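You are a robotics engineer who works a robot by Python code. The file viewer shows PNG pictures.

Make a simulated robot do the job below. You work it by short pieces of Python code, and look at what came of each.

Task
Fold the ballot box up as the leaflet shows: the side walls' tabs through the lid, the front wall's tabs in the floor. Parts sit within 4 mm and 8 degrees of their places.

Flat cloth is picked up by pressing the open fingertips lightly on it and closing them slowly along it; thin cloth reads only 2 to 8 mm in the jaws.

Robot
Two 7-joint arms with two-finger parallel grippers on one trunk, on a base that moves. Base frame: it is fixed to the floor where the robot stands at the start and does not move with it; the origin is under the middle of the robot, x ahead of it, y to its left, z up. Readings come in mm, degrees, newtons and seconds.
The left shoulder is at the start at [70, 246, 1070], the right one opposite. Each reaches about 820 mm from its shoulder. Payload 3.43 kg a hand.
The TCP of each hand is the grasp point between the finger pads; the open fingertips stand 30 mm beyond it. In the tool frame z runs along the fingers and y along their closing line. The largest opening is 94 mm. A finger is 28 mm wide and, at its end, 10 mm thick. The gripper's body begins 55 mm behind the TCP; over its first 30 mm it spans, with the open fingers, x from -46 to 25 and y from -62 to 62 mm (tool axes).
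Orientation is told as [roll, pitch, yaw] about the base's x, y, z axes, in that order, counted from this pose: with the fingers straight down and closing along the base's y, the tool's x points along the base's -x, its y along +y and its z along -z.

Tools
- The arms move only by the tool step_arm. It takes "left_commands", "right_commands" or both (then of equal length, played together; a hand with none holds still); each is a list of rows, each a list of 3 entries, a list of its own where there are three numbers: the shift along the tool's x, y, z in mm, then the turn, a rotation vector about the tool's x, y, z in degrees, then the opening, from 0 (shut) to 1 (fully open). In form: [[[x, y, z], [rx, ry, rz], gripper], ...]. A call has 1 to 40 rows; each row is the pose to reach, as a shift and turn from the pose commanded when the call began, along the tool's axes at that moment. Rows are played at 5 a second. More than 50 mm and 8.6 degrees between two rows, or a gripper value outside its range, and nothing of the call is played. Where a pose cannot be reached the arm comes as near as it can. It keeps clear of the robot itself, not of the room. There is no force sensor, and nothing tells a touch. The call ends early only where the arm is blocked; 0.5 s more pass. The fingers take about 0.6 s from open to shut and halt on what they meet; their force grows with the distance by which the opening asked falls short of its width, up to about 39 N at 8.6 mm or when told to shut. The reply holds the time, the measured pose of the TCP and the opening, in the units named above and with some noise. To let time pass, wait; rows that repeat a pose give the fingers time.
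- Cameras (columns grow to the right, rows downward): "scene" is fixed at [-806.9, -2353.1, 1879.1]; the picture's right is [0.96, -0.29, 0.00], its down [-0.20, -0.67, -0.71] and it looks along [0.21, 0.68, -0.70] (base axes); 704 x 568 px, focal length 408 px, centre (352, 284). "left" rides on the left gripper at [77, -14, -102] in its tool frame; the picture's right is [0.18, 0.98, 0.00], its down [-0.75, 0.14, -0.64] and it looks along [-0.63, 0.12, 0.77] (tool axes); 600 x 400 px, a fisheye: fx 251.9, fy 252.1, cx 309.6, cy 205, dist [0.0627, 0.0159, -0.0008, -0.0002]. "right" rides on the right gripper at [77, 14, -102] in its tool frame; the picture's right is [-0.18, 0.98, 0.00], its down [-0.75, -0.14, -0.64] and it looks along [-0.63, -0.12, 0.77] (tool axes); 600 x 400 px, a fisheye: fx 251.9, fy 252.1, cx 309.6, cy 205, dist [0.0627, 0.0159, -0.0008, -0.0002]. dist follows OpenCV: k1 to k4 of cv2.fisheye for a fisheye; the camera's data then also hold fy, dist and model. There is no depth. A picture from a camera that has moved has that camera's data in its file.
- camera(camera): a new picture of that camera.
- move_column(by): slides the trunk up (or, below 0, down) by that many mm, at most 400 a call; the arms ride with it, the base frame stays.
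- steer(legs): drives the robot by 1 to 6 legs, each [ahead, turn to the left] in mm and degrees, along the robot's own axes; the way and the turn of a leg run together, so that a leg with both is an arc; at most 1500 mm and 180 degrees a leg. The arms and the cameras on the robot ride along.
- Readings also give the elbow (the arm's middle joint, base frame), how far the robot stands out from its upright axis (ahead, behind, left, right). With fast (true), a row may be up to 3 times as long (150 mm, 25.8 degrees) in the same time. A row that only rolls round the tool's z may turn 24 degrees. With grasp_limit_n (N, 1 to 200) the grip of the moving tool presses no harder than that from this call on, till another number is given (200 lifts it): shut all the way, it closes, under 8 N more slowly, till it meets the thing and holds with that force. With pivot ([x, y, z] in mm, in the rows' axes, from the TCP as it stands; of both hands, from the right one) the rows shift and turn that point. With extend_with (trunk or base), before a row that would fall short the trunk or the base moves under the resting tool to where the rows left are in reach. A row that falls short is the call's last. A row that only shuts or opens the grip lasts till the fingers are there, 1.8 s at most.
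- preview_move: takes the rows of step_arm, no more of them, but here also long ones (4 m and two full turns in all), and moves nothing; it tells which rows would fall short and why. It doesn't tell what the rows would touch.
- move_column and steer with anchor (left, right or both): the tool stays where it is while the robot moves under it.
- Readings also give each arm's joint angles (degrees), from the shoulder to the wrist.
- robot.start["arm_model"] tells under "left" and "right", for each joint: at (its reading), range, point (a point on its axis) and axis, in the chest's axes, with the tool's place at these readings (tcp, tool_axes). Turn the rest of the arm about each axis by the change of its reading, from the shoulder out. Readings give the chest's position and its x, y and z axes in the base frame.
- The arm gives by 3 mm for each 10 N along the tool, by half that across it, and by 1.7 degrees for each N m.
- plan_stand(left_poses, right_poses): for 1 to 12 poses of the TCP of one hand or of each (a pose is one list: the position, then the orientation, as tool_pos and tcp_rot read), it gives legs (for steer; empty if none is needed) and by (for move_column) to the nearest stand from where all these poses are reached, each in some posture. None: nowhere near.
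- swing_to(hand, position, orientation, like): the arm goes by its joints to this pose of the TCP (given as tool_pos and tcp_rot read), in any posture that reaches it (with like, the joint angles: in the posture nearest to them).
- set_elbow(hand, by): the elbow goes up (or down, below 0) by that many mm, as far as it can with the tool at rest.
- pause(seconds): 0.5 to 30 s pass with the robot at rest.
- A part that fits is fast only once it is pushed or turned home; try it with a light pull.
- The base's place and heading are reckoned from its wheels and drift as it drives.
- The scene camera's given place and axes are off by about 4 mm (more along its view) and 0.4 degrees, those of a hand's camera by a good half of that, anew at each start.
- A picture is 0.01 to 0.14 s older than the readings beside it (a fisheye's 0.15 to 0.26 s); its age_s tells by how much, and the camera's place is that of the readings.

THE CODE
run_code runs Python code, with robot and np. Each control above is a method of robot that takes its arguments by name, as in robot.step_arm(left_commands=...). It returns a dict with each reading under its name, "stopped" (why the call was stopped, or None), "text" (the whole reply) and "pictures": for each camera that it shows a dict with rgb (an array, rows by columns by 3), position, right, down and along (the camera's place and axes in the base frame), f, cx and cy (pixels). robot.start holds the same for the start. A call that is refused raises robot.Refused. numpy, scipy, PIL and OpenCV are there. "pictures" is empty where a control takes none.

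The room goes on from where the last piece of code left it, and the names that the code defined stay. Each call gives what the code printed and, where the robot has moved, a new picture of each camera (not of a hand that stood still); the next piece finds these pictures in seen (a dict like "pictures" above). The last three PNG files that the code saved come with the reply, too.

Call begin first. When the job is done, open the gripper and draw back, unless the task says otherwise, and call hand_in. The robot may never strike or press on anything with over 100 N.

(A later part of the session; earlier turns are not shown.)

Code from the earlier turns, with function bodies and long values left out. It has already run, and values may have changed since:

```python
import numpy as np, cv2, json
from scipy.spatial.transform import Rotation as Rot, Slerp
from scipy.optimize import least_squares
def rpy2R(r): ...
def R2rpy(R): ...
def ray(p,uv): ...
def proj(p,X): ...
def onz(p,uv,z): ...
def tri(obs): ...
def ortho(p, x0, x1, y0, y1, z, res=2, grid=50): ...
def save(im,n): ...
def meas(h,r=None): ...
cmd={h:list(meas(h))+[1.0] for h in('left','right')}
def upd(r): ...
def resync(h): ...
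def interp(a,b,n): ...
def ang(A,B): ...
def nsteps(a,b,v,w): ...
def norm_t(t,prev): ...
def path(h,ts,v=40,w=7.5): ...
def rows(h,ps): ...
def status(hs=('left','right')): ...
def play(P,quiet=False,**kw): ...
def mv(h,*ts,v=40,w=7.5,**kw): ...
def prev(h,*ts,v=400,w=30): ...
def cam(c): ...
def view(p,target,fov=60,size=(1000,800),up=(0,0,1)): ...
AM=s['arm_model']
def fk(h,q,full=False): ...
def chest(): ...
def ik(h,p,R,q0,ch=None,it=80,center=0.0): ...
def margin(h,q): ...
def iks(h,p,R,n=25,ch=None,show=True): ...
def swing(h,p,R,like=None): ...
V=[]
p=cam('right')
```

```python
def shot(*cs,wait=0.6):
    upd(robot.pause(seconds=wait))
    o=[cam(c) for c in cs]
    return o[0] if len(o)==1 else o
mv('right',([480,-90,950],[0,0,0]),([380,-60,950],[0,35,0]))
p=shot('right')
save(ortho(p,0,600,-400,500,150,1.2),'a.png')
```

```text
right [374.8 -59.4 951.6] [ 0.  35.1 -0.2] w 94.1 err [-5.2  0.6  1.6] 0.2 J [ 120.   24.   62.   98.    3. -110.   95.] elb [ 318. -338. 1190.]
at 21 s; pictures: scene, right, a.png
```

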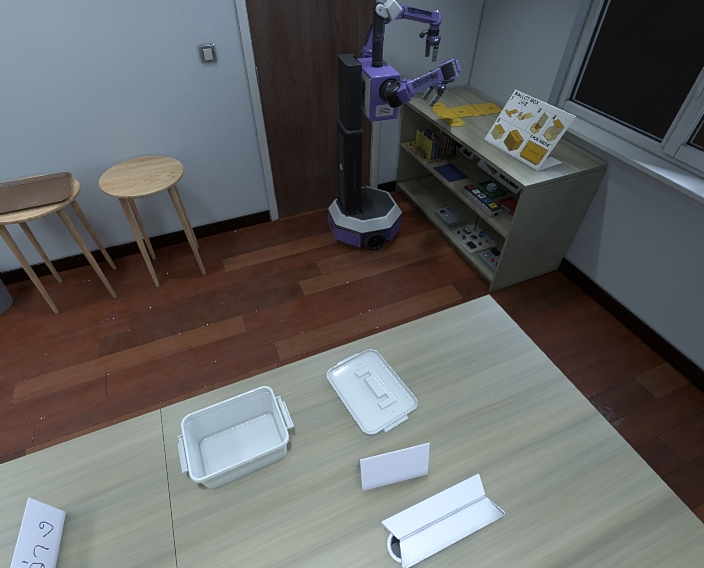

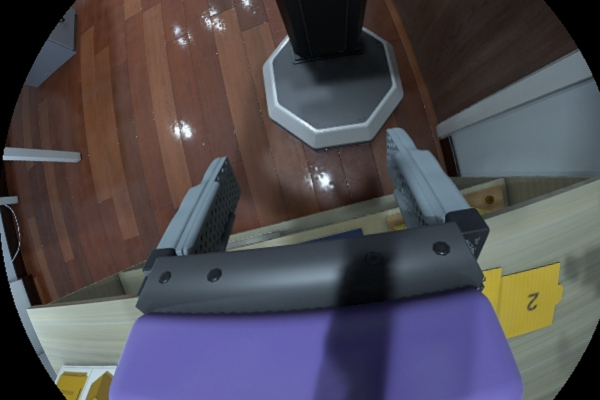

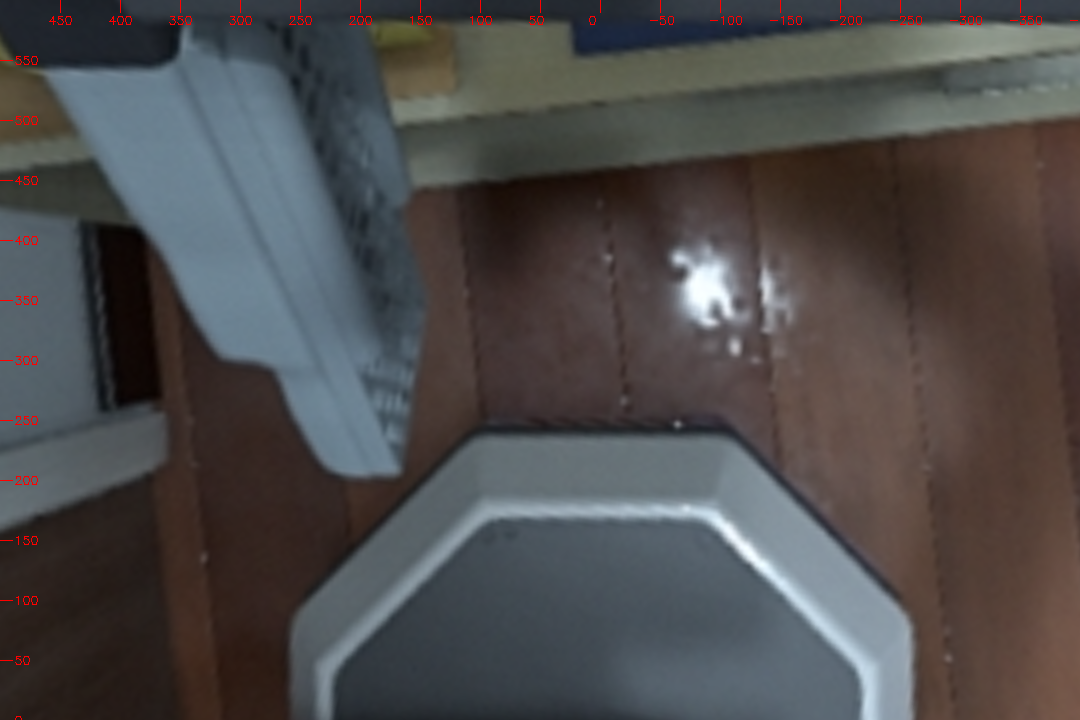

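```python
def sync(*hs,n=4):
    hs=hs or ('left','right')
    rs=[upd(robot.pause(seconds=0.5)) for _ in range(n)]
    for h in hs:
        ms=[meas(h,r) for r in rs]
        cmd[h][0]=np.mean([m[0] for m in ms],0); cmd[h][1]=Rot.from_matrix([m[1] for m in ms]).mean().as_matrix()
    return rs
mv('right',([400,-120,1000],[0,0,0]))
r=upd(robot.steer(legs=[[0,-22],[140,0],[0,21]])); print(r['text'])
rs=sync()
for r in rs: print(r['left_tool_pos'],r['left_tcp_rot'],r['right_tool_pos'],r['robot x, y, heading'],r['chest position'])
```

```text
right [ 396.  -118.3 1001. ] [ 0.   0.1 -0.2] w 94.1 err [-4.   1.7  1. ] 0.2 J [135.  42.  65. 119. -28. -98.  98.] elb [ 246. -419. 1223.]
t: 26.6
left_tool_pos: [644.9, 199.0, 1099.2]
left_tcp_rot: [0.0, 0.0, -0.9]
left_grip_width: 93.9
left_joint angles: [164.3, 2.9, 0.4, 87.4, 24.3, -91.8, 27.5]
left_elbow: [309.5, 205.1, 1335.4]
right_tool_pos: [524.3, -176.9, 1000.8]
right_tcp_rot: [0.2, 0.1, -0.8]
right_grip_width: 94.1
right_joint angles: [134.8, 41.5, 65.2, 118.7, -28.0, -98.1, 97.1]
right_elbow: [367.5, -475.3, 1222.7]
trunk travel left (down, up): [-647.0, 193.0]
robot x, y, heading: [129.4, -53.6, -0.9]
stands out: [566.0, 272.0, 324.0, 490.0]
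chest position: [130.7, -52.6, 1067.0]
chest axes: [[0.9998, -0.0177, -0.0003], [0.0177, 0.9998, -0.0004], [0.0003, 0.0004, 1.0]]
[644.8, 198.6, 1099.2] [0.0, 0.0, -0.9] [524.2, -177.3, 1000.7] [129.4, -53.6, -0.9] [130.6, -52.9, 1067.0]
[644.8, 198.5, 1099.3] [0.0, 0.0, -0.9] [524.2, -177.3, 1000.7] [129.4, -53.6, -0.9] [130.6, -53.0, 1067.0]
[644.8, 198.5, 1099.3] [0.0, 0.0, -0.9] [524.2, -177.3, 1000.7] [129.4, -53.6, -0.9] [130.6, -53.1, 1067.0]
[644.7, 198.5, 1099.3] [0.0, 0.0, -0.9] [524.2, -177.3, 1000.7] [129.4, -53.6, -0.9] [130.6, -53.1, 1067.0]
at 29 s; pictures: scene, right, left
```

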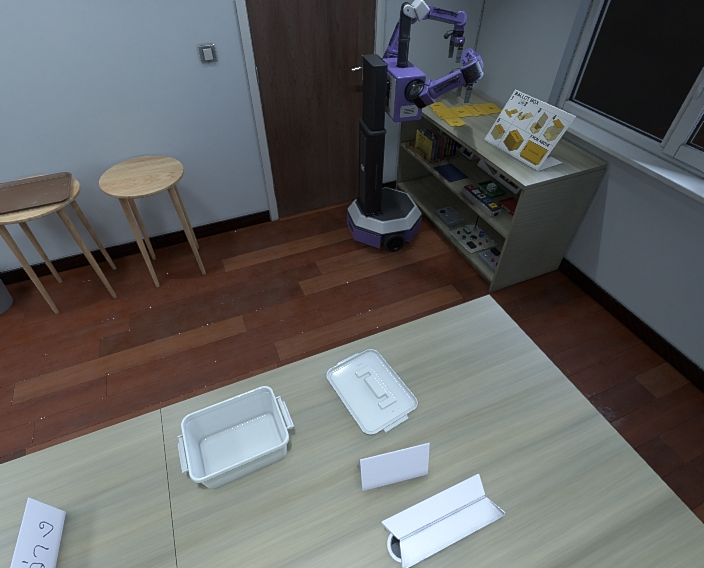

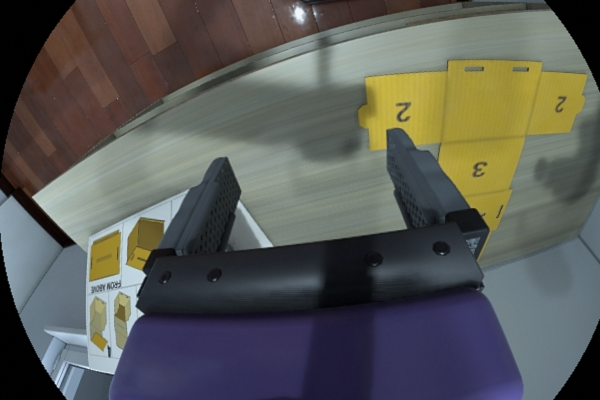

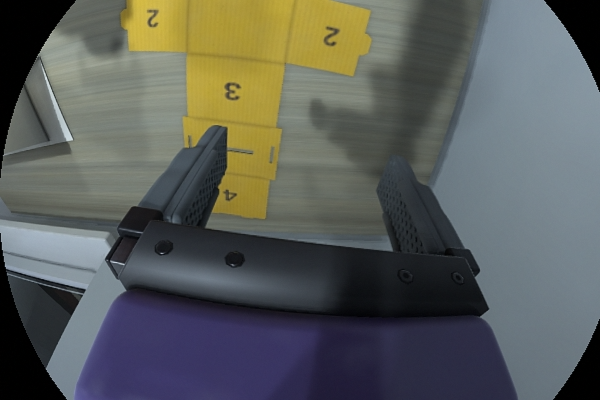

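```python
def shot(*cs,wait=0.7):
    upd(robot.pause(seconds=wait))
    o=[]
    for c in cs:
        p=dict(cam(c))
        if c!='scene': p['hand']=c; p['tp'],p['tR']=meas(c)
        p['raw']={k:np.array(p[k]) for k in('position','right','down','along')}
        o.append(p)
    return o[0] if len(o)==1 else o
CV=[]
CV.append(shot('left'))
mv('left',([560,260,1100],[0,0,0]))
for t in [([540,-60,880],[0,0,0]),([550,20,890],[0,0,35]),([660,-30,900],[0,0,70]),([700,20,900],[0,-15,30]),([600,20,900],[0,0,-30]),([560,-120,900],[25,0,0])]:
    if not mv('right',t): break
    CV.append(shot('right'))
def montage(ps,n,cols=3):
    ims=[p['rgb'] if isinstance(p,dict) else p for p in ps]
    while len(ims)%cols: ims.append(ims[0]*0)
    save(np.vstack([np.hstack(ims[i:i+cols]) for i in range(0,len(ims),cols)]),n)
montage(CV[1:],'a.png')
```

```text
STOPPED stopped in row 3 (left hand): the arm was blocked; the commanded pose is now the measured one
t: 31.8
left_tool_pos: [618.0, 217.5, 1101.8]
left_tcp_rot: [0.2, -0.2, -0.8]
left_grip_width: 93.9
left_joint angles: [141.2, 51.7, 60.4, 94.2, -15.6, -125.5, 81.6]
left_elbow: [347.5, 400.6, 1211.2]
right_tool_pos: [525.0, -180.3, 1000.9]
right_tcp_rot: [0.3, 0.1, -0.8]
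right_grip_width: 94.1
right_joint angles: [134.8, 41.5, 65.2, 118.7, -28.0, -98.1, 97.1]
right_elbow: [367.5, -475.3, 1222.7]
left joints allow a turn about the tool's z of: [290.0, -130.0]
trunk travel left (down, up): [-647.0, 193.0]
robot x, y, heading: [129.4, -53.6, -0.9]
stands out: [532.0, 272.0, 533.0, 492.0]
chest position: [130.8, -52.8, 1067.1]
chest axes: [[0.9998, -0.0182, -0.0002], [0.0182, 0.9998, 0.0013], [0.0002, -0.0014, 1.0]]
stopped in row 3 (left hand): the arm was blocked; the commanded pose is now the measured one
left [ 618.   217.5 1101.8] [ 0.2 -0.2 -0.8] w 93.9 err [ 58.  -42.5   1.8] 0.8 J [ 141.   52.   60.   94.  -16. -126.   82.] elb [ 348.  401. 1211.]
right [540.1 -62.7 879.5] [ 0.1 -0.2  0.3] w 94.1 err [ 0.1 -2.7 -0.5] 0.4 J [118.  17.  65. 107. -46. -80. 102.] elb [ 454. -365. 1186.]
right [549.7  17.9 889.8] [ 0.2  0.2 35.2] w 94.1 err [-0.3 -2.1 -0.2] 0.3 J [109.   4.  74.  92. -44. -90.  73.] elb [ 475. -300. 1153.]
right [659.6 -32.4 900.1] [-0.2 -0.3 70.1] w 94.1 err [-0.4 -2.4  0.1] 0.4 J [ 100.    8.   81.   74.  -47. -103.   26.] elb [ 483. -321. 1112.]
right [698.2  19.8 900. ] [  0.1 -15.2  30.3] w 94.1 err [-1.8 -0.2  0. ] 0.4 J [102.   2.  76.  70. -59. -83.  59.] elb [ 484. -287. 1120.]
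right [598.8  17.1 900. ] [  0.2   0.1 -30.1] w 94.1 err [-1.2 -2.9  0. ] 0.2 J [115.  -1.  66.  81. -35. -86. 125.] elb [ 465. -274. 1179.]
right [ 559.5 -122.2  899. ] [25.  -0.3  0.2] w 94.1 err [-0.5 -2.2 -1. ] 0.4 J [108.  46.  72. 118. -52. -68.  82.] elb [ 405. -496. 1124.]
at 48 s; pictures: scene, right, left, a.png
```

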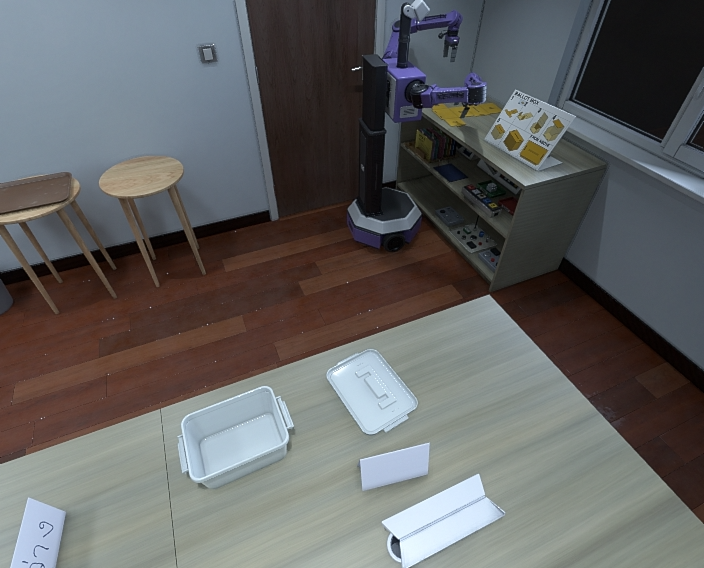

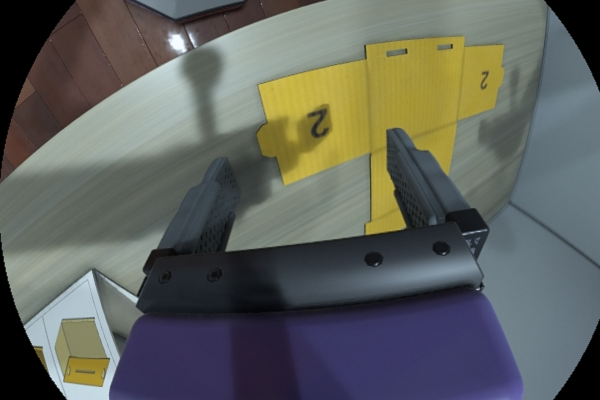

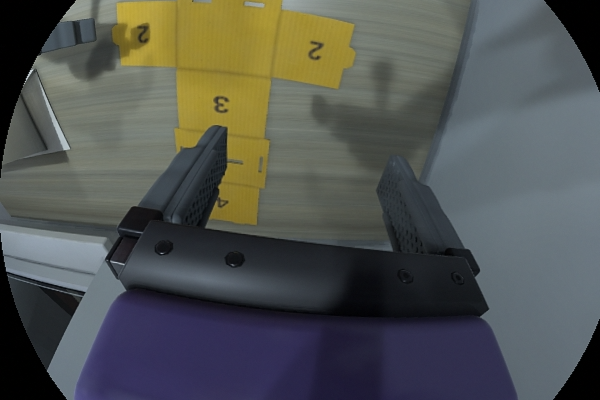

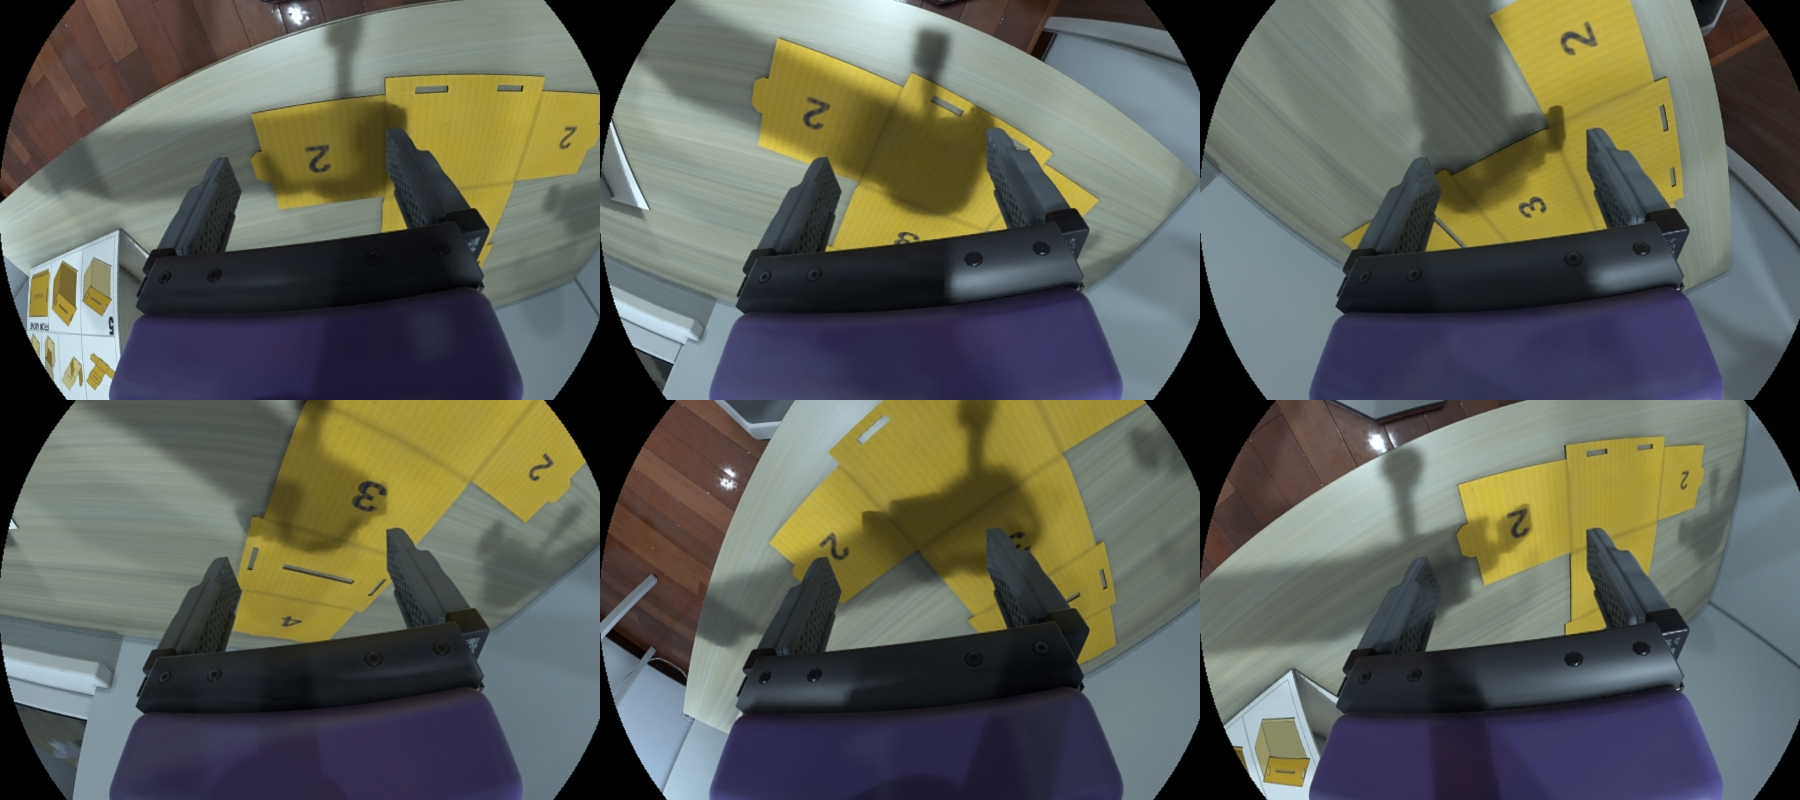

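```python
r=upd(robot.pause(seconds=0.5)); print(r['chest axes'],r['left_elbow'],r['stands out'])
r=upd(robot.set_elbow(hand='left',by=90)); print(r['text'])
p=shot('left')
save(ortho(p,400,1050,-200,600,785,1.3),'a.png')
```

```text
[[0.9998, -0.0186, 0.0001], [0.0186, 0.9998, 0.0015], [-0.0002, -0.0015, 1.0]] [345.9, 402.7, 1210.7] [530.0, 272.0, 533.0, 508.0]
t: 49.8
left_tool_pos: [616.2, 217.5, 1100.8]
left_tcp_rot: [0.1, -0.5, -0.9]
left_grip_width: 93.9
left_joint angles: [164.1, 33.3, 24.6, 94.7, -5.5, -101.5, 54.8]
left_elbow: [303.7, 337.8, 1297.5]
right_tool_pos: [557.6, -120.6, 899.7]
right_tcp_rot: [25.0, -0.2, 0.1]
right_grip_width: 94.1
right_joint angles: [106.1, 46.6, 73.9, 117.4, -52.6, -68.6, 82.5]
right_elbow: [405.4, -492.3, 1118.2]
trunk travel left (down, up): [-647.0, 193.0]
robot x, y, heading: [129.5, -53.6, -1.0]
stands out: [539.0, 272.0, 471.0, 508.0]
chest position: [130.6, -53.3, 1066.1]
chest axes: [[0.9998, -0.0185, 0.0001], [0.0185, 0.9998, 0.0008], [-0.0001, -0.0008, 1.0]]
at 51 s; pictures: scene, a.png
```

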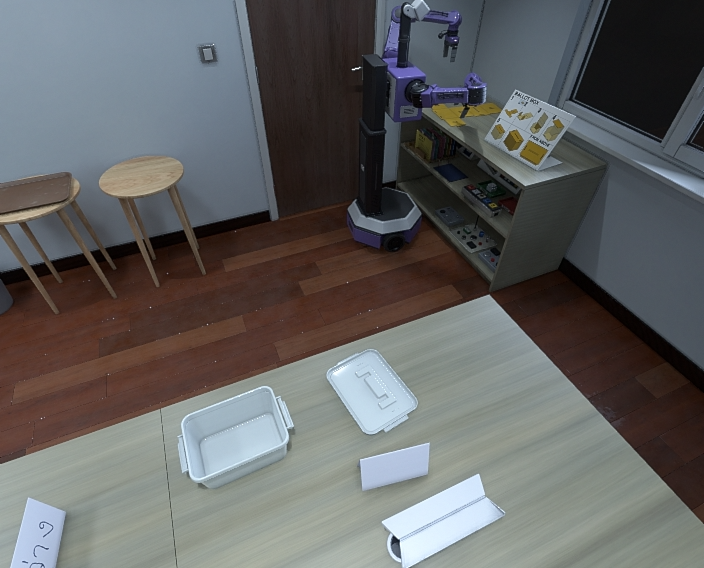

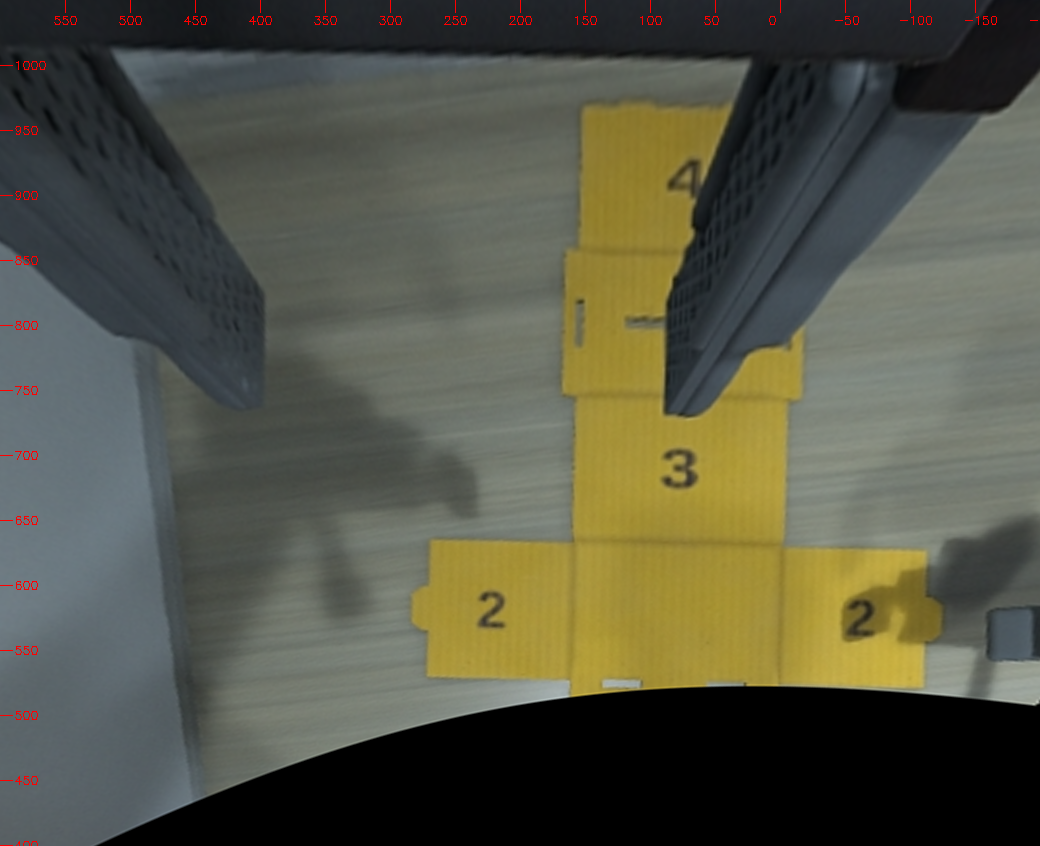

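```python
sync(n=1)
mv('right',([500,-180,950],[0,0,0]))
r=upd(robot.steer(legs=[[0,-78],[123,0],[0,94]])); print(r['text'])
sync(n=3);status()
```

```text
right [ 500.6 -181.3  950. ] [ 0.2 -0.1 -0.1] w 94.1 err [ 0.6 -1.3  0. ] 0.2 J [127.  45.  67. 127. -39. -94. 102.] elb [ 380. -489. 1190.]
t: 60.8
left_tool_pos: [546.5, 225.4, 1100.3]
left_tcp_rot: [0.2, -0.4, 15.5]
left_grip_width: 93.9
left_joint angles: [164.1, 33.3, 24.6, 94.7, -5.5, -101.5, 54.8]
left_elbow: [212.6, 251.9, 1299.3]
right_tool_pos: [547.2, -189.6, 949.9]
right_tcp_rot: [-0.1, 0.1, 16.4]
right_grip_width: 94.1
right_joint angles: [126.9, 44.9, 67.1, 126.9, -38.2, -94.6, 101.9]
right_elbow: [517.4, -522.7, 1194.3]
trunk travel left (down, up): [-647.0, 193.0]
robot x, y, heading: [156.1, -174.9, 15.1]
stands out: [539.0, 272.0, 473.0, 503.0]
chest position: [157.0, -172.5, 1066.9]
chest axes: [[0.9644, 0.2645, -0.0001], [-0.2645, 0.9644, -0.0006], [-0.0001, 0.0006, 1.0]]
left [ 546.9  224.  1100.6] [ 0.2 -0.4 15.4] w 93.9 err [0.3 0.4 0.2] 0.0 J [ 164.   33.   24.   95.   -6. -102.   55.] elb [ 209.  252. 1298.]
right [ 546.6 -191.1  950.4] [-0.1  0.1 16.3] w 94.1 err [ 0.  -0.1  0. ] 0.0 J [127.  45.  67. 127. -38. -95. 102.] elb [ 517. -523. 1194.]
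at 62 s; pictures: scene, right, left
```

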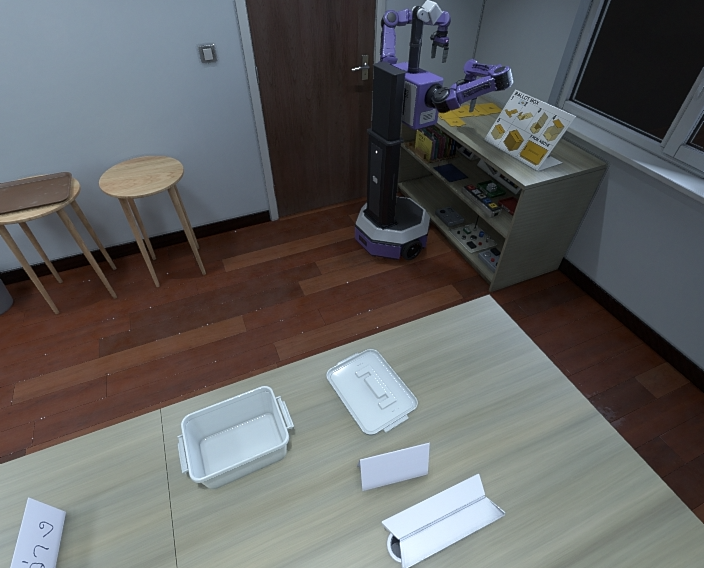

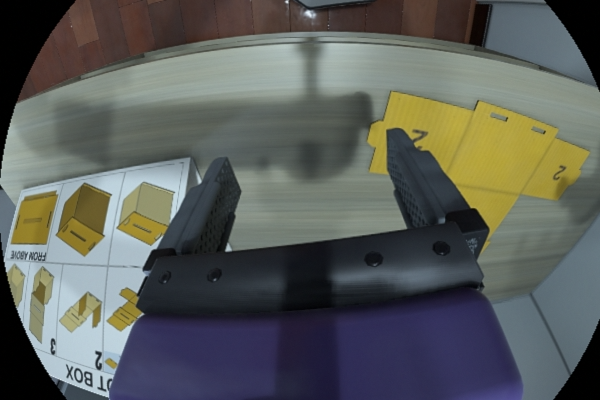

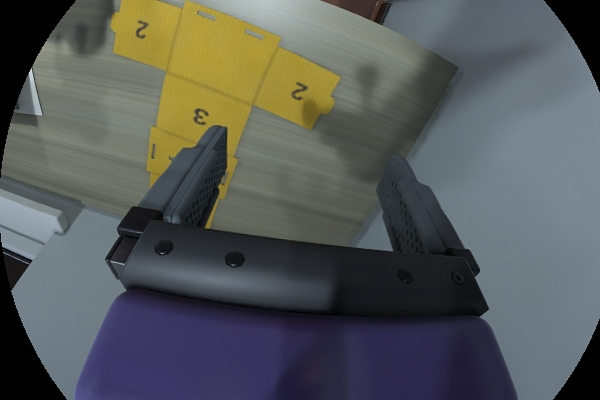

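```python
def elbow_worst(p,R,h='left'):
    R=np.array(R,float)
    if R.shape==(3,): R=rpy2R(R)
    c,C=chest(); pts=np.array(AM[h]['point']); S_=C@pts[1]+c
    l1=np.linalg.norm(pts[3]-pts[1]); l2=np.linalg.norm(pts[5]-pts[3])
    W=np.array(p)-R[:,2]*190; d=W-S_; D=np.linalg.norm(d); u=d/D
    a=(l1*l1-l2*l2+D*D)/(2*D); r=np.sqrt(max(l1*l1-a*a,0))
    n=np.array([-0.105,1,0]);n/=np.linalg.norm(n); w0=np.array([350,450,0])
    return round((w0-(S_+a*u))@n-r*np.sqrt(1-(u@n)**2)-60), round((w0-W)@n-60), round(D), round(l1+l2)
CVold=CV[1:]; CV=[]
LT=[([560,200,950],[0,0,0]),([545,190,880],[0,0,0]),([560,130,890],[0,0,-35]),([660,170,900],[0,0,-70]),([720,120,900],[0,-15,-30]),([590,110,900],[0,0,30]),([560,230,900],[-20,0,0])]
for t in LT: print(elbow_worst(*t))
```

```text
(27, 211, 423, 627)
(21, 219, 400, 627)
(45, 280, 403, 627)
(87, 251, 508, 627)
(109, 278, 522, 627)
(67, 303, 432, 627)
(12, 116, 453, 627)
at 62 s; pictures: none, as the robot has not moved
```

```python
for t in LT:
    if not mv('left',t,v=35): break
    CV.append(shot('left'))
mv('left',([560,250,950],[0,0,0]))
for t in [([540,-60,880],[0,0,0]),([550,10,890],[0,0,35]),([660,-30,900],[0,0,70]),([700,0,900],[0,-15,30]),([560,-120,900],[25,0,0])]:
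    if not mv('right',t,v=35): break
    CV.append(shot('right'))
montage(CV,'a.png')
```

```text
left [559.7 201.6 949.6] [-0.2  0.   0.2] w 93.9 err [-0.3  1.6 -0.4] 0.3 J [149.  38.  27. 106. -28. -78.  41.] elb [ 256.  283. 1259.]
left [542.6 190.3 880.3] [-0.2  0.   0.4] w 93.9 err [-2.4  0.3  0.3] 0.4 J [144.  38.  24. 112. -38. -66.  43.] elb [ 271.  287. 1241.]
left [559.8 132.5 890.4] [  0.1   0.2 -35.1] w 93.9 err [-0.2  2.5  0.4] 0.2 J [136.  35.  37. 111. -40. -72.  20.] elb [ 298.  280. 1232.]
left [659.3 171.7 901. ] [ -0.1   0.2 -70.1] w 93.9 err [-0.7  1.7  1. ] 0.2 J [120.  31.  49.  83. -35. -85. -23.] elb [ 351.  270. 1184.]
left [719.2 121.9 900.1] [  0.  -14.9 -29.8] w 93.9 err [-0.8  1.9  0.1] 0.2 J [120.  24.  46.  78. -34. -64.   8.] elb [ 374.  240. 1186.]
left [589.  110.8 900.1] [ 0.  -0.3 30.2] w 93.9 err [-1.   0.8  0.1] 0.4 J [142.  18.  27. 104. -22. -62.  71.] elb [ 328.  208. 1276.]
left [561.2 230.8 900. ] [-20.1   0.1   0. ] w 93.9 err [1.2 0.8 0. ] 0.1 J [138.  51.  28.  98. -20. -77.  24.] elb [ 249.  328. 1192.]
left [560.2 249.8 949.3] [0.  0.1 0.2] w 93.9 err [ 0.2 -0.2 -0.7] 0.2 J [149.  42.  24. 102. -28. -81.  36.] elb [ 244.  298. 1246.]
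right [539.6 -61.2 879.7] [0.1 0.  0.3] w 94.1 err [-0.4 -1.2 -0.3] 0.3 J [117.  16.  66. 108. -46. -80. 120.] elb [ 556. -378. 1186.]
right [550.6   9.1 888.8] [-0.2 -0.3 35.1] w 94.1 err [ 0.6 -0.9 -1.2] 0.4 J [109.   6.  74.  92. -45. -90.  88.] elb [ 556. -318. 1152.]
right [660.7 -32.2 899.6] [ 0.1 -0.1 70.1] w 94.1 err [ 0.7 -2.2 -0.4] 0.2 J [ 100.   14.   81.   80.  -47. -103.   42.] elb [ 576. -358. 1109.]
right [699.3  -0.6 899.4] [ -0.1 -14.9  30.1] w 94.1 err [-0.7 -0.6 -0.6] 0.2 J [104.  12.  75.  79. -62. -85.  77.] elb [ 569. -344. 1130.]
right [ 559.5 -121.3  900.5] [25.2 -0.3  0. ] w 94.1 err [-0.5 -1.3  0.5] 0.4 J [108.  50.  74. 128. -66. -65. 110.] elb [ 539. -536. 1121.]
at 92 s; pictures: scene, right, left, a.png
```

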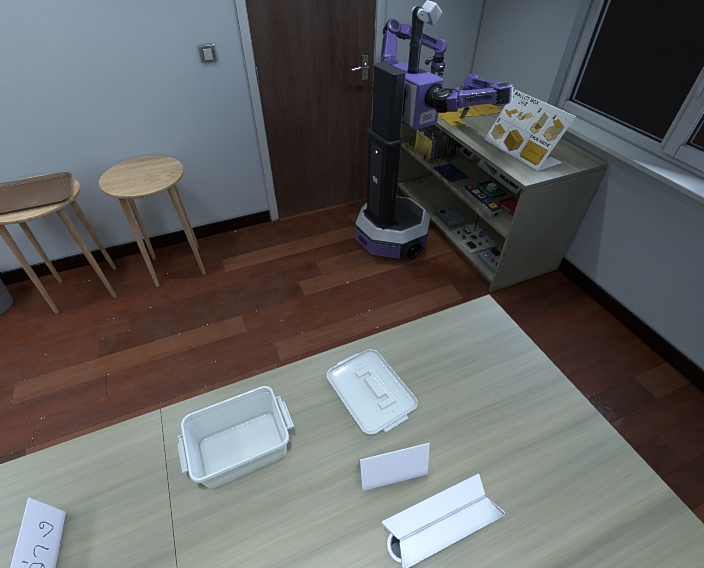

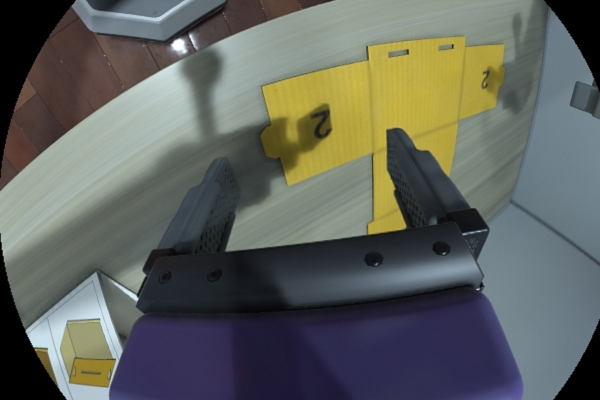

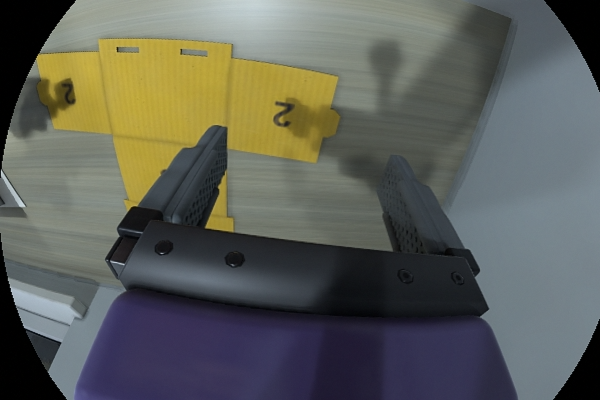

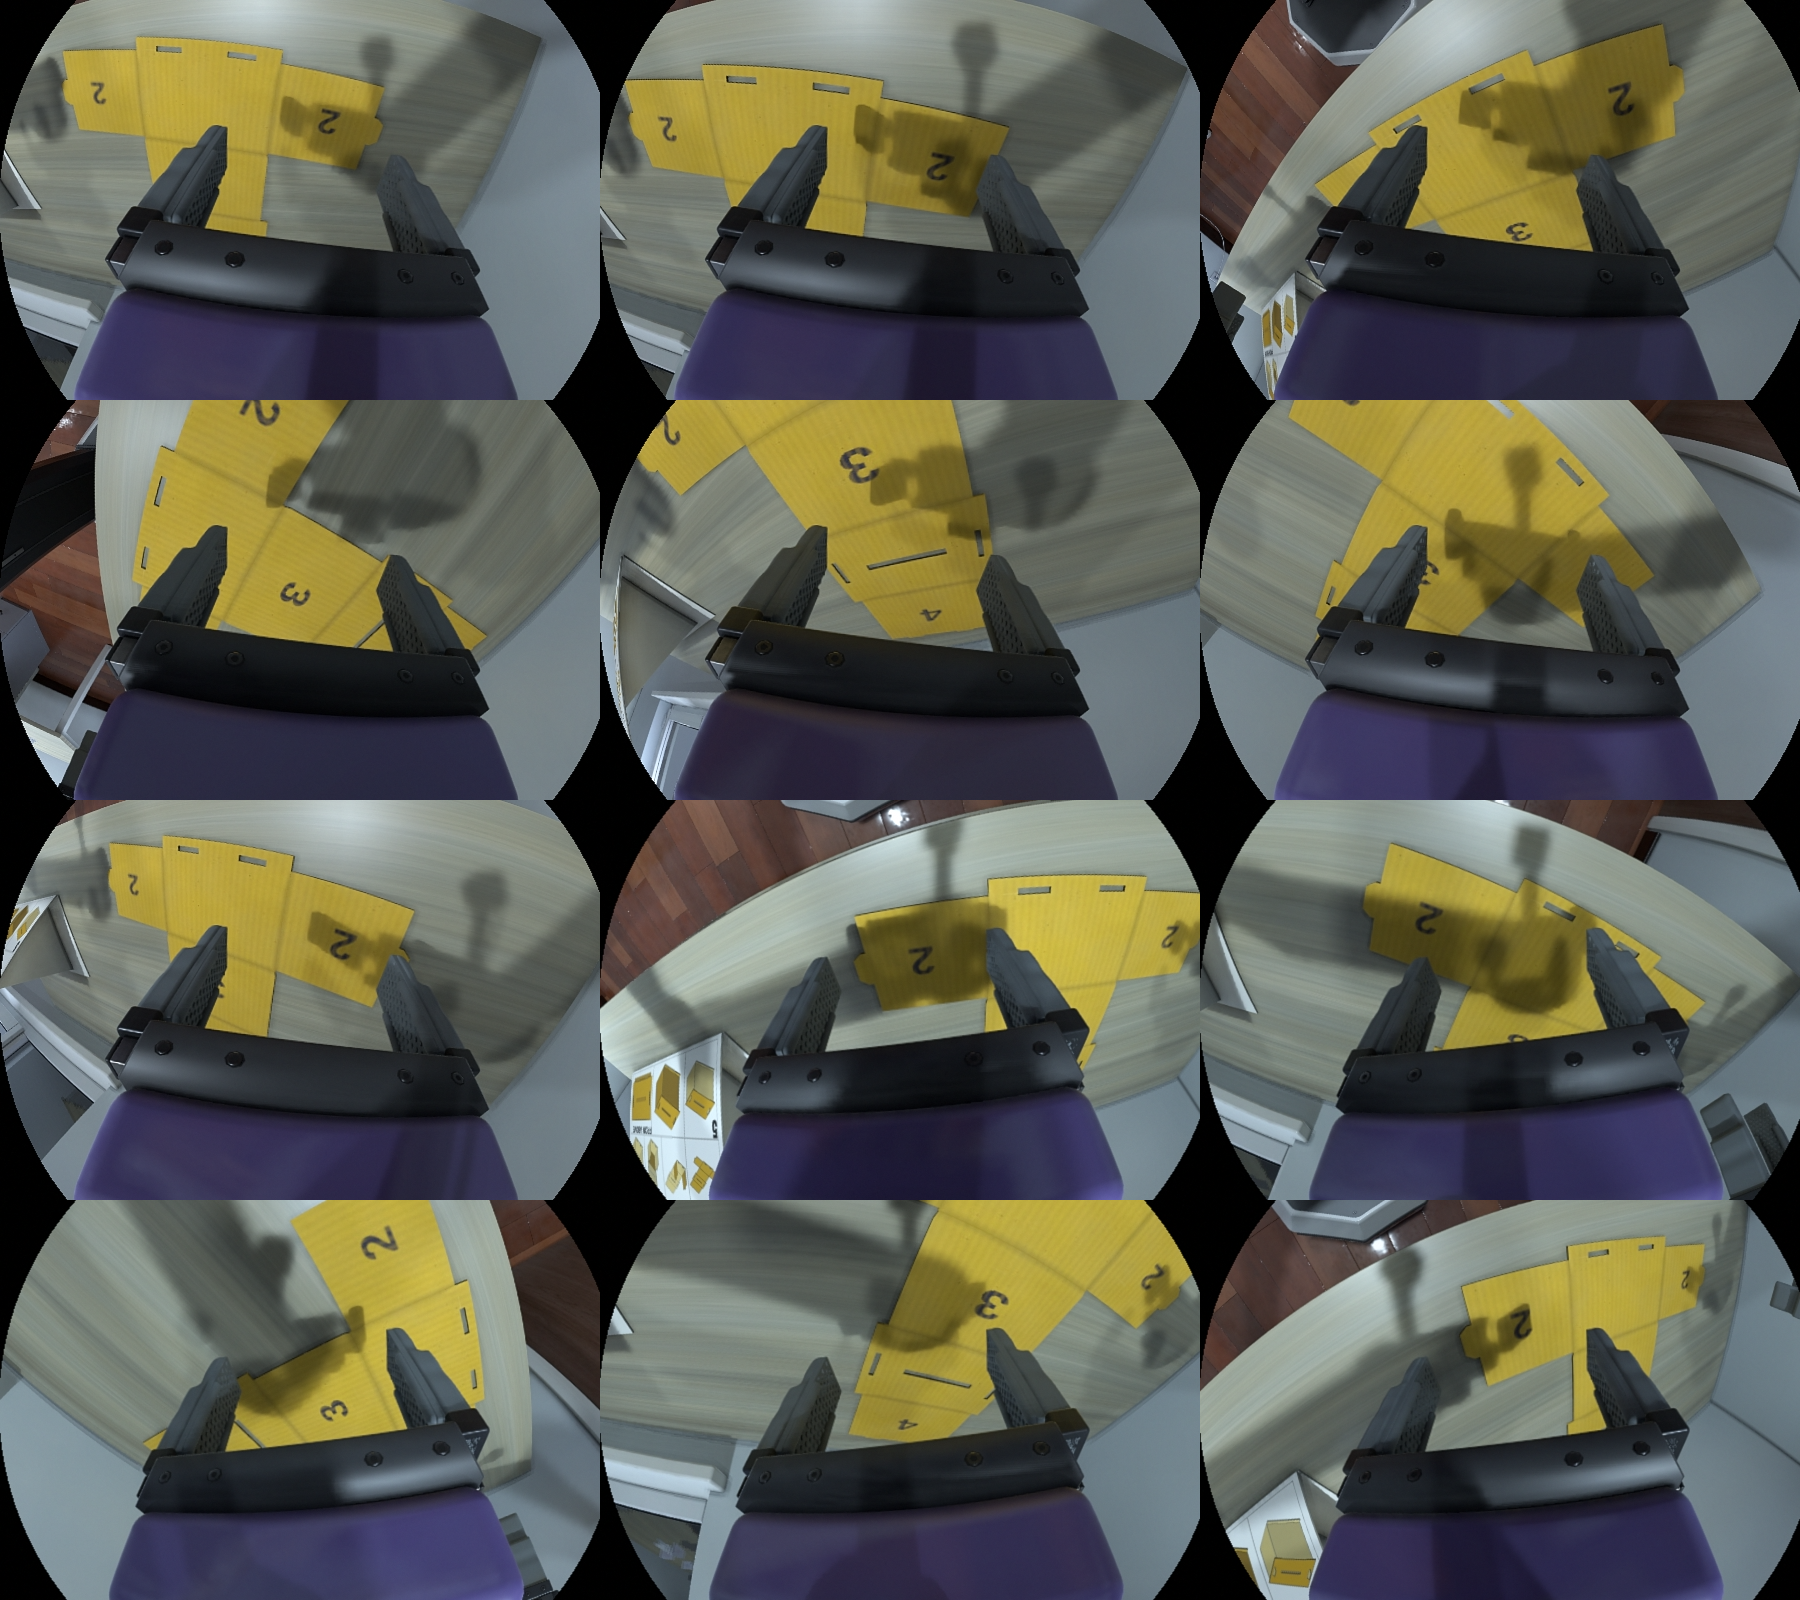

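```python
from scipy.ndimage import map_coordinates
names=dict(fu=-120,fw=79.5,s0=-106,s1=-2,sh=190,t0=-70,t1=-38,th=203,bw=80.5,l0=112,l1=222,lw=90.5,ls0=148,ls1=184,lv0=76,lv1=82,ww=81,w1=332,wt=335.5,fs0=-111,fs1=-105,fv0=24.5,fv1=54.5)
def edges(d):
    g=type('o',(),d); E=[]
    for sg in(1,-1):
        def e(a,b,n): E.append(((a[0],sg*a[1]),(b[0],sg*b[1]),(n[0],sg*n[1])))
        e((g.fu,0),(g.fu,76),(-1,0)); e((-117,g.fw),(-109,g.fw),(0,1))
        e((g.s0,84),(g.s0,186),(-1,0)); e((g.s1,84),(g.s1,186),(1,0))
        e((-103,g.sh),(-74,g.sh),(0,1)); e((-34,g.sh),(-5,g.sh),(0,1)); e((-60,g.th),(-48,g.th),(0,1))
        e((g.t0,192),(g.t0,194),(-1,0)); e((g.t1,192),(g.t1,194),(1,0))
        e((5,g.bw),(108,g.bw),(0,1)); e((g.l0,84),(g.l0,87),(-1,0)); e((g.l1,84),(g.l1,87),(1,0))
        e((116,g.lw),(218,g.lw),(0,1)); e((226,g.ww),(328,g.ww),(0,1))
        e((g.w1,0),(g.w1,22),(1,0)); e((g.w1,57),(g.w1,77),(1,0)); e((g.wt,32),(g.wt,47),(1,0))
        e((152,g.lv0),(180,g.lv0),(0,1)); e((152,g.lv1),(180,g.lv1),(0,-1))
        e((g.ls0,78.5),(g.ls0,79.5),(1,0)); e((g.ls1,78.5),(g.ls1,79.5),(-1,0))
        e((g.fs0,28),(g.fs0,51),(1,0)); e((g.fs1,28),(g.fs1,51),(-1,0))
        e((-108.5,g.fv0),(-107.5,g.fv0),(0,1)); e((-108.5,g.fv1),(-107.5,g.fv1),(0,-1))
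    return E
E0=edges(names); NS=[max(2,int(np.hypot(a[0]-b[0],a[1]-b[1])/5)) for a,b,n in E0]
def samples(d):
    P=[];N=[]
    for (a,b,n),k in zip(edges(d),NS):
        t=np.linspace(0,1,k)[:,None]; P.append(np.array(a)*(1-t)+np.array(b)*t); N.append(np.tile(n,(k,1)))
    return np.vstack(P),np.vstack(N)
def b2w(pose,P):
    x,y,z,a=pose[:4]; c,s_=np.cos(np.radians(a)),np.sin(np.radians(a))
    P=np.atleast_2d(P); w=P[:,2] if P.shape[1]>2 else 0*P[:,0]
    return np.stack([x+c*P[:,0]-s_*P[:,1],y+s_*P[:,0]+c*P[:,1],z+w],1)
def corr(p,c):
    q=dict(p); r=p['raw']; M=np.stack([r['right'],r['down'],r['along']],1)
    q['position']=r['position']+M@c[:3]; M=M@Rot.from_rotvec(c[3:6],degrees=True).as_matrix()
    q['right'],q['down'],q['along']=M.T; return q
def yel(p):
    im=p['rgb'].astype(float); return (im[...,0]+im[...,1])/2-im[...,2]
def gmask(h):
    ims=[p['rgb'].astype(float) for p in CV+CVold if p['hand']==h]
    m=np.zeros((400,600),np.uint8)
    if h=='right': polys=[[(218,152),(232,155),(246,190),(232,246),(395,226),(383,170),(384,125),(402,124),(420,146),(436,150),(466,205),(492,220),(600,400),(0,400),(130,300),(143,250),(185,185),(200,178)]]
    else: polys=[[(212,122),(230,123),(232,168),(212,226),(385,245),(373,190),(386,150),(405,152),(420,180),(435,186),(480,255),(600,400),(0,400),(100,255),(120,208),(176,146),(194,141)]]
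    cv2.fillPoly(m,[np.array(x,np.int32) for x in polys],1)
    yy,xx=np.mgrid[:400,:600]; m[np.hypot(xx-309.6,yy-205)>295]=1; m[:4]=1;m[:,:4]=1;m[:,-4:]=1
    return cv2.dilate(m,np.ones((5,5),np.uint8))
GM={h:gmask(h) for h in('left','right')}
def find(p,X,Xn,rad,mask=None):
    uv=proj(p,X); n=proj(p,Xn[0])-uv; t=proj(p,Xn[1])-uv
    t/=np.linalg.norm(t,axis=1)[:,None]; nn=np.stack([-t[:,1],t[:,0]],1); nn*=np.sign((nn*n).sum(1))[:,None]
    Y=yel(p); ss=np.arange(-rad,rad+.01,0.25)
    pts=uv[:,None]+nn[:,None]*ss[None,:,None]
    prof=np.mean([map_coordinates(Y,[pts[...,1]+k*t[:,None,1],pts[...,0]+k*t[:,None,0]],order=1) for k in(-1,0,1)],0)
    mask=GM[p['hand']] if mask is None else mask
    bad=map_coordinates(mask,[pts[...,1],pts[...,0]],order=0,cval=1).max(1)>0
    g=-(prof[:,4:]-prof[:,:-4]); sg=ss[2:-2]
    i=g.argmax(1); gm=g.max(1)
    W=np.clip(g-0.4*gm[:,None],0,None)*(np.abs(sg[None]-sg[i][:,None])<1.6)
    off=(W*sg).sum(1)/np.maximum(W.sum(1),1e-6)
    ok=~bad&(gm>14)&(i>0)&(i<len(sg)-1)
    return uv+nn*off[:,None],nn,ok
keys=list(names)
x=np.r_[[632,77,785,-1.3],[632,77,785,-1.3],np.zeros(12),[names[k] for k in keys]]
ALL=[(p,0) for p in CV]+[(p,1) for p in CVold]
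def unpack(x): return [x[:4],x[4:8]],{'left':x[8:14],'right':x[14:20]},dict(zip(keys,x[20:]))
x0=x.copy()
for rad in(8,6,4,3,3):
    poses,cc,d=unpack(x); P,N=samples(d); T=np.stack([-N[:,1],N[:,0]],1)
    obs=[find(corr(p,cc[p['hand']]),b2w(poses[k],P),(b2w(poses[k],P+N),b2w(poses[k],P+T)),rad) for p,k in ALL]
    def res(x):
        poses,cc,d=unpack(x); P,N=samples(d); X=[b2w(ps,P) for ps in poses]; o=[]
        for (p,k),(uv,nn,ok) in zip(ALL,obs): o.append(((proj(corr(p,cc[p['hand']]),X[k][ok])-uv[ok])*nn[ok]).sum(1))
        return np.concatenate(o+[(x[8:20]/np.array([2,2,2,.3,.3,.3]*2))*0.5,(x[20:]-x0[20:])*(0.1 if rad<6 else 2)])
    r=least_squares(res,x,loss='soft_l1',f_scale=0.5); x=r.x
    print(rad,len(r.fun),np.median(np.abs(r.fun)),np.std(r.fun))
poses,cc,dims=unpack(x)
np.set_printoptions(precision=2,suppress=True,linewidth=150)
print(poses,cc,{k:round(v,1) for k,v in dims.items()})
```

```text
8 2301 0.29348905002716674 0.8414608860314425
6 2603 0.2998197671245201 0.4719857499174032
4 2659 0.295866293793715 0.440906717913382
3 2676 0.2920032747214888 0.43798863947136
3 2676 0.2921201120757961 0.43831597989296095
[array([637.2 ,  85.14, 781.37,  -0.89]), array([637.24,  80.95, 781.43,  -1.37])] {'left': array([ 1.44,  1.38,  5.71, -0.  ,  0.12,  0.16]), 'right': array([ 0.43,  0.86,  1.56, -0.21,  0.11,  0.01])} {'fu': np.float64(-121.5), 'fw': np.float64(80.2), 's0': np.float64(-107.6), 's1': np.float64(-1.3), 'sh': np.float64(191.3), 't0': np.float64(-71.3), 't1': np.float64(-37.4), 'th': np.float64(204.2), 'bw': np.float64(81.4), 'l0': np.float64(111.3), 'l1': np.float64(223.0), 'lw': np.float64(91.9), 'ls0': np.float64(149.4), 'ls1': np.float64(185.5), 'lv0': np.float64(76.8), 'lv1': np.float64(82.9), 'ww': np.float64(81.6), 'w1': np.float64(333.7),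 'wt': np.float64(336.8), 'fs0': np.float64(-112.4), 'fs1': np.float64(-106.4), 'fv0': np.float64(25.1), 'fv1': np.float64(55.0)}
at 92 s; pictures: none, as the robot has not moved
```

```python
BP=poses[0].copy()
def RB(rpy=(0,0,0)): return Rot.from_euler('z',BP[3],degrees=True).as_matrix()@rpy2R(rpy)
def B(u,v,w=0): return b2w(BP,np.array([[u,v,w]],float))[0]
def W2B(X):
    X=np.atleast_2d(X)-BP[:3]; c,s_=np.cos(np.radians(BP[3])),np.sin(np.radians(BP[3]))
    return np.squeeze(np.stack([c*X[:,0]+s_*X[:,1],-s_*X[:,0]+c*X[:,1],X[:,2]],1))
def probe(h,d,step,n,thr=0.9):
    d=np.array(d,float); d/=np.linalg.norm(d); log=[]
    mv(h,(None,),(None,),quiet=True); e0=(meas(h)[0]-cmd[h][0])@d
    for i in range(n):
        t=cmd[h][0]+d*step
        if not mv(h,(t,),(t,),quiet=True): break
        e=(meas(h)[0]-cmd[h][0])@d-e0
        log.append((cmd[h][0]@d,meas(h)[0]@d,e))
        if e<-thr: break
    print(np.array(log).T); return log
mv('right',([560,-200,900],[0,0,0]))
mv('left',(B(-55,25,100),RB(),0.5),(B(-55,25,40),))
lg=probe('left',[0,0,-1],1,16,1.5)
```

```text
right [ 559.7 -201.7  900.5] [0.2 0.  0.1] w 94.1 err [-0.3 -1.7  0.5] 0.2 J [118.  48.  66. 128. -49. -92. 117.] elb [ 526. -530. 1157.]
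left [583.  111.1 821.2] [ 0.  -0.2 -0.8] w 47.0 err [ 0.41  0.11 -0.17] 0.2 J [130.  22.  31. 105. -40. -56.  48.] elb [ 353.  235. 1223.]
[[-820.37 -819.37 -818.37 -817.37 -816.37 -815.37 -814.37 -813.37 -812.37 -811.37 -810.37]
 [-820.7  -819.4  -818.1  -818.1  -817.2  -815.6  -814.9  -812.8  -812.5  -812.5  -812.4 ]
 [  -0.4    -0.1     0.2    -0.8    -0.9    -0.3    -0.6     0.5    -0.2    -1.2    -2.1 ]]
at 101 s; pictures: scene, right, left
```

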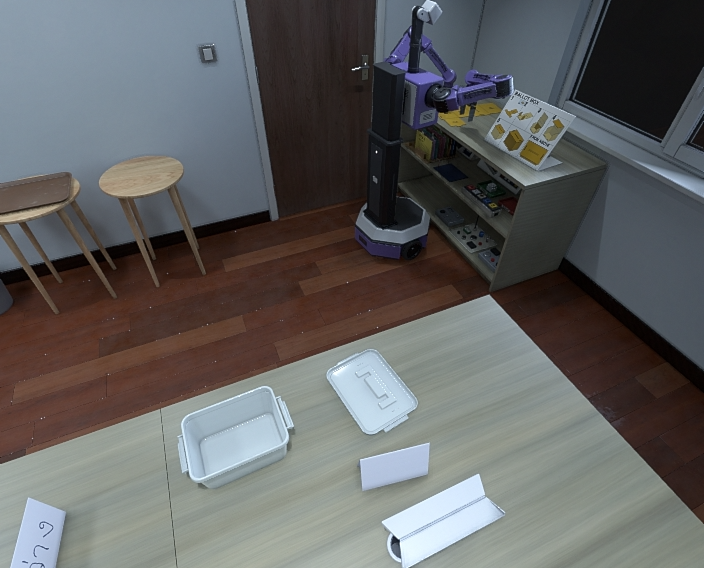

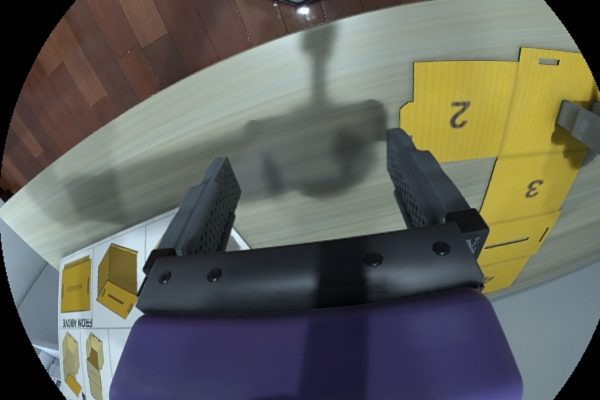

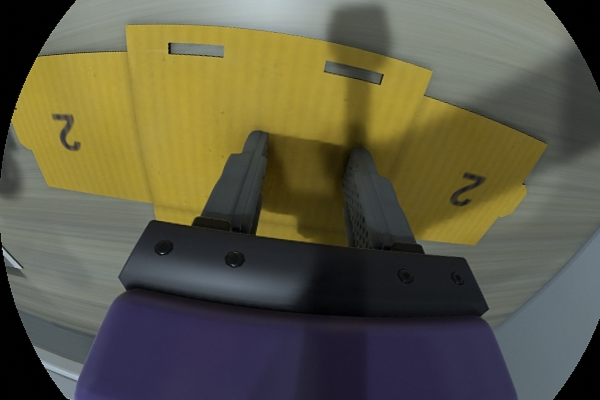

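```python
pt=shot('left'); 
GMt=GM['left'].copy(); GMt[120:,180:430]=1
mv('left',(B(-55,25,55),))
ALL2=ALL+[(pt,0)]
for rad in(3,3):
    poses,cc,d=unpack(x); P,N=samples(d); T=np.stack([-N[:,1],N[:,0]],1)
    obs=[find(corr(p,cc[p['hand']]),b2w(poses[k],P),(b2w(poses[k],P+N),b2w(poses[k],P+T)),rad,GMt if p is pt else None) for p,k in ALL2]
    def res(x):
        poses,cc,d=unpack(x); P,N=samples(d); X=[b2w(ps,P) for ps in poses]; o=[]
        for (p,k),(uv,nn,ok) in zip(ALL2,obs): o.append(((proj(corr(p,cc[p['hand']]),X[k][ok])-uv[ok])*nn[ok]).sum(1))
        res.o=o
        return np.concatenate(o+[(x[8:20]/np.array([2,2,2,.3,.3,.3]*2))*0.5,(x[20:]-x0[20:])*0.1,np.repeat((x[[2,6]]-782.6)*2,30)])
    r=least_squares(res,x,loss='soft_l1',f_scale=0.5); x=r.x
print(np.median(np.abs(r.fun)),[round(float(np.std(o)),2) for o in res.o])
poses,cc,dims=unpack(x); BP=poses[0].copy()
print(poses,cc,{k:round(float(v),1) for k,v in dims.items()})
_shot=shot
def shot(*cs,wait=0.7):
    o=_shot(*cs,wait=wait); o=[o] if len(cs)==1 else o
    o=[corr(p,cc[p['hand']]) if 'hand' in p else p for p in o]
    return o[0] if len(cs)==1 else o
def tip(h,P,R,off=(0,0,30)): return np.array(P)-R@np.array(off,float)
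Rh=RB((0,-35,0))
mv('left',(tip('left',B(-62,25,14),Rh),Rh,0.5),v=20,w=5)
lg=probe('left',[0,0,-1],1.2,16,2.5)
```

```text
left [582.7 111.7 837.1] [ 0.  -0.1 -0.9] w 47.0 err [0.11 0.71 0.73] 0.1 J [132.  23.  32. 106. -38. -58.  48.] elb [ 342.  238. 1230.]
0.2815557658583293 [0.45, 0.59, 0.63, 0.55, 0.22, 0.44, 0.12, 0.21, 0.26, 0.48, 0.18, 0.33, 0.67, 0.29, 0.48, 0.22, 0.53, 0.35, 0.23]
[array([636.87,  85.09, 782.53,  -0.91]), array([636.9 ,  80.92, 782.57,  -1.37])] {'left': array([1.01, 2.83, 5.36, 0.17, 0.14, 0.22]), 'right': array([ 0.44,  1.64,  0.97, -0.17,  0.13,  0.04])} {'fu': -121.1, 'fw': 80.1, 's0': -107.2, 's1': -1.1, 'sh': 191.2, 't0': -71.1, 't1': -37.1, 'th': 204.1, 'bw': 81.4, 'l0': 111.4, 'l1': 222.7, 'lw': 91.8, 'ls0': 149.5, 'ls1': 185.3, 'lv0': 76.8, 'lv1': 82.8, 'ww': 81.4, 'w1': 332.9, 'wt': 336.0, 'fs0': -112.0, 'fs1': -106.1, 'fv0': 25.1, 'fv1': 54.9}
left [557.8 111.9 820. ] [  0.  -35.   -0.8] w 47.0 err [-0.27  0.56 -1.1 ] 0.1 J [ 137.   33.   22.  133. -130.  -38.  115.] elb [ 300.  276. 1233.]
[[-819.9 -818.7 -817.5 -816.3 -815.1 -813.9]
 [-820.2 -818.5 -817.1 -817.2 -815.5 -815.5]
 [  -1.6   -1.1   -0.9   -2.2   -1.7   -2.9]]
at 108 s; pictures: scene, left
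```

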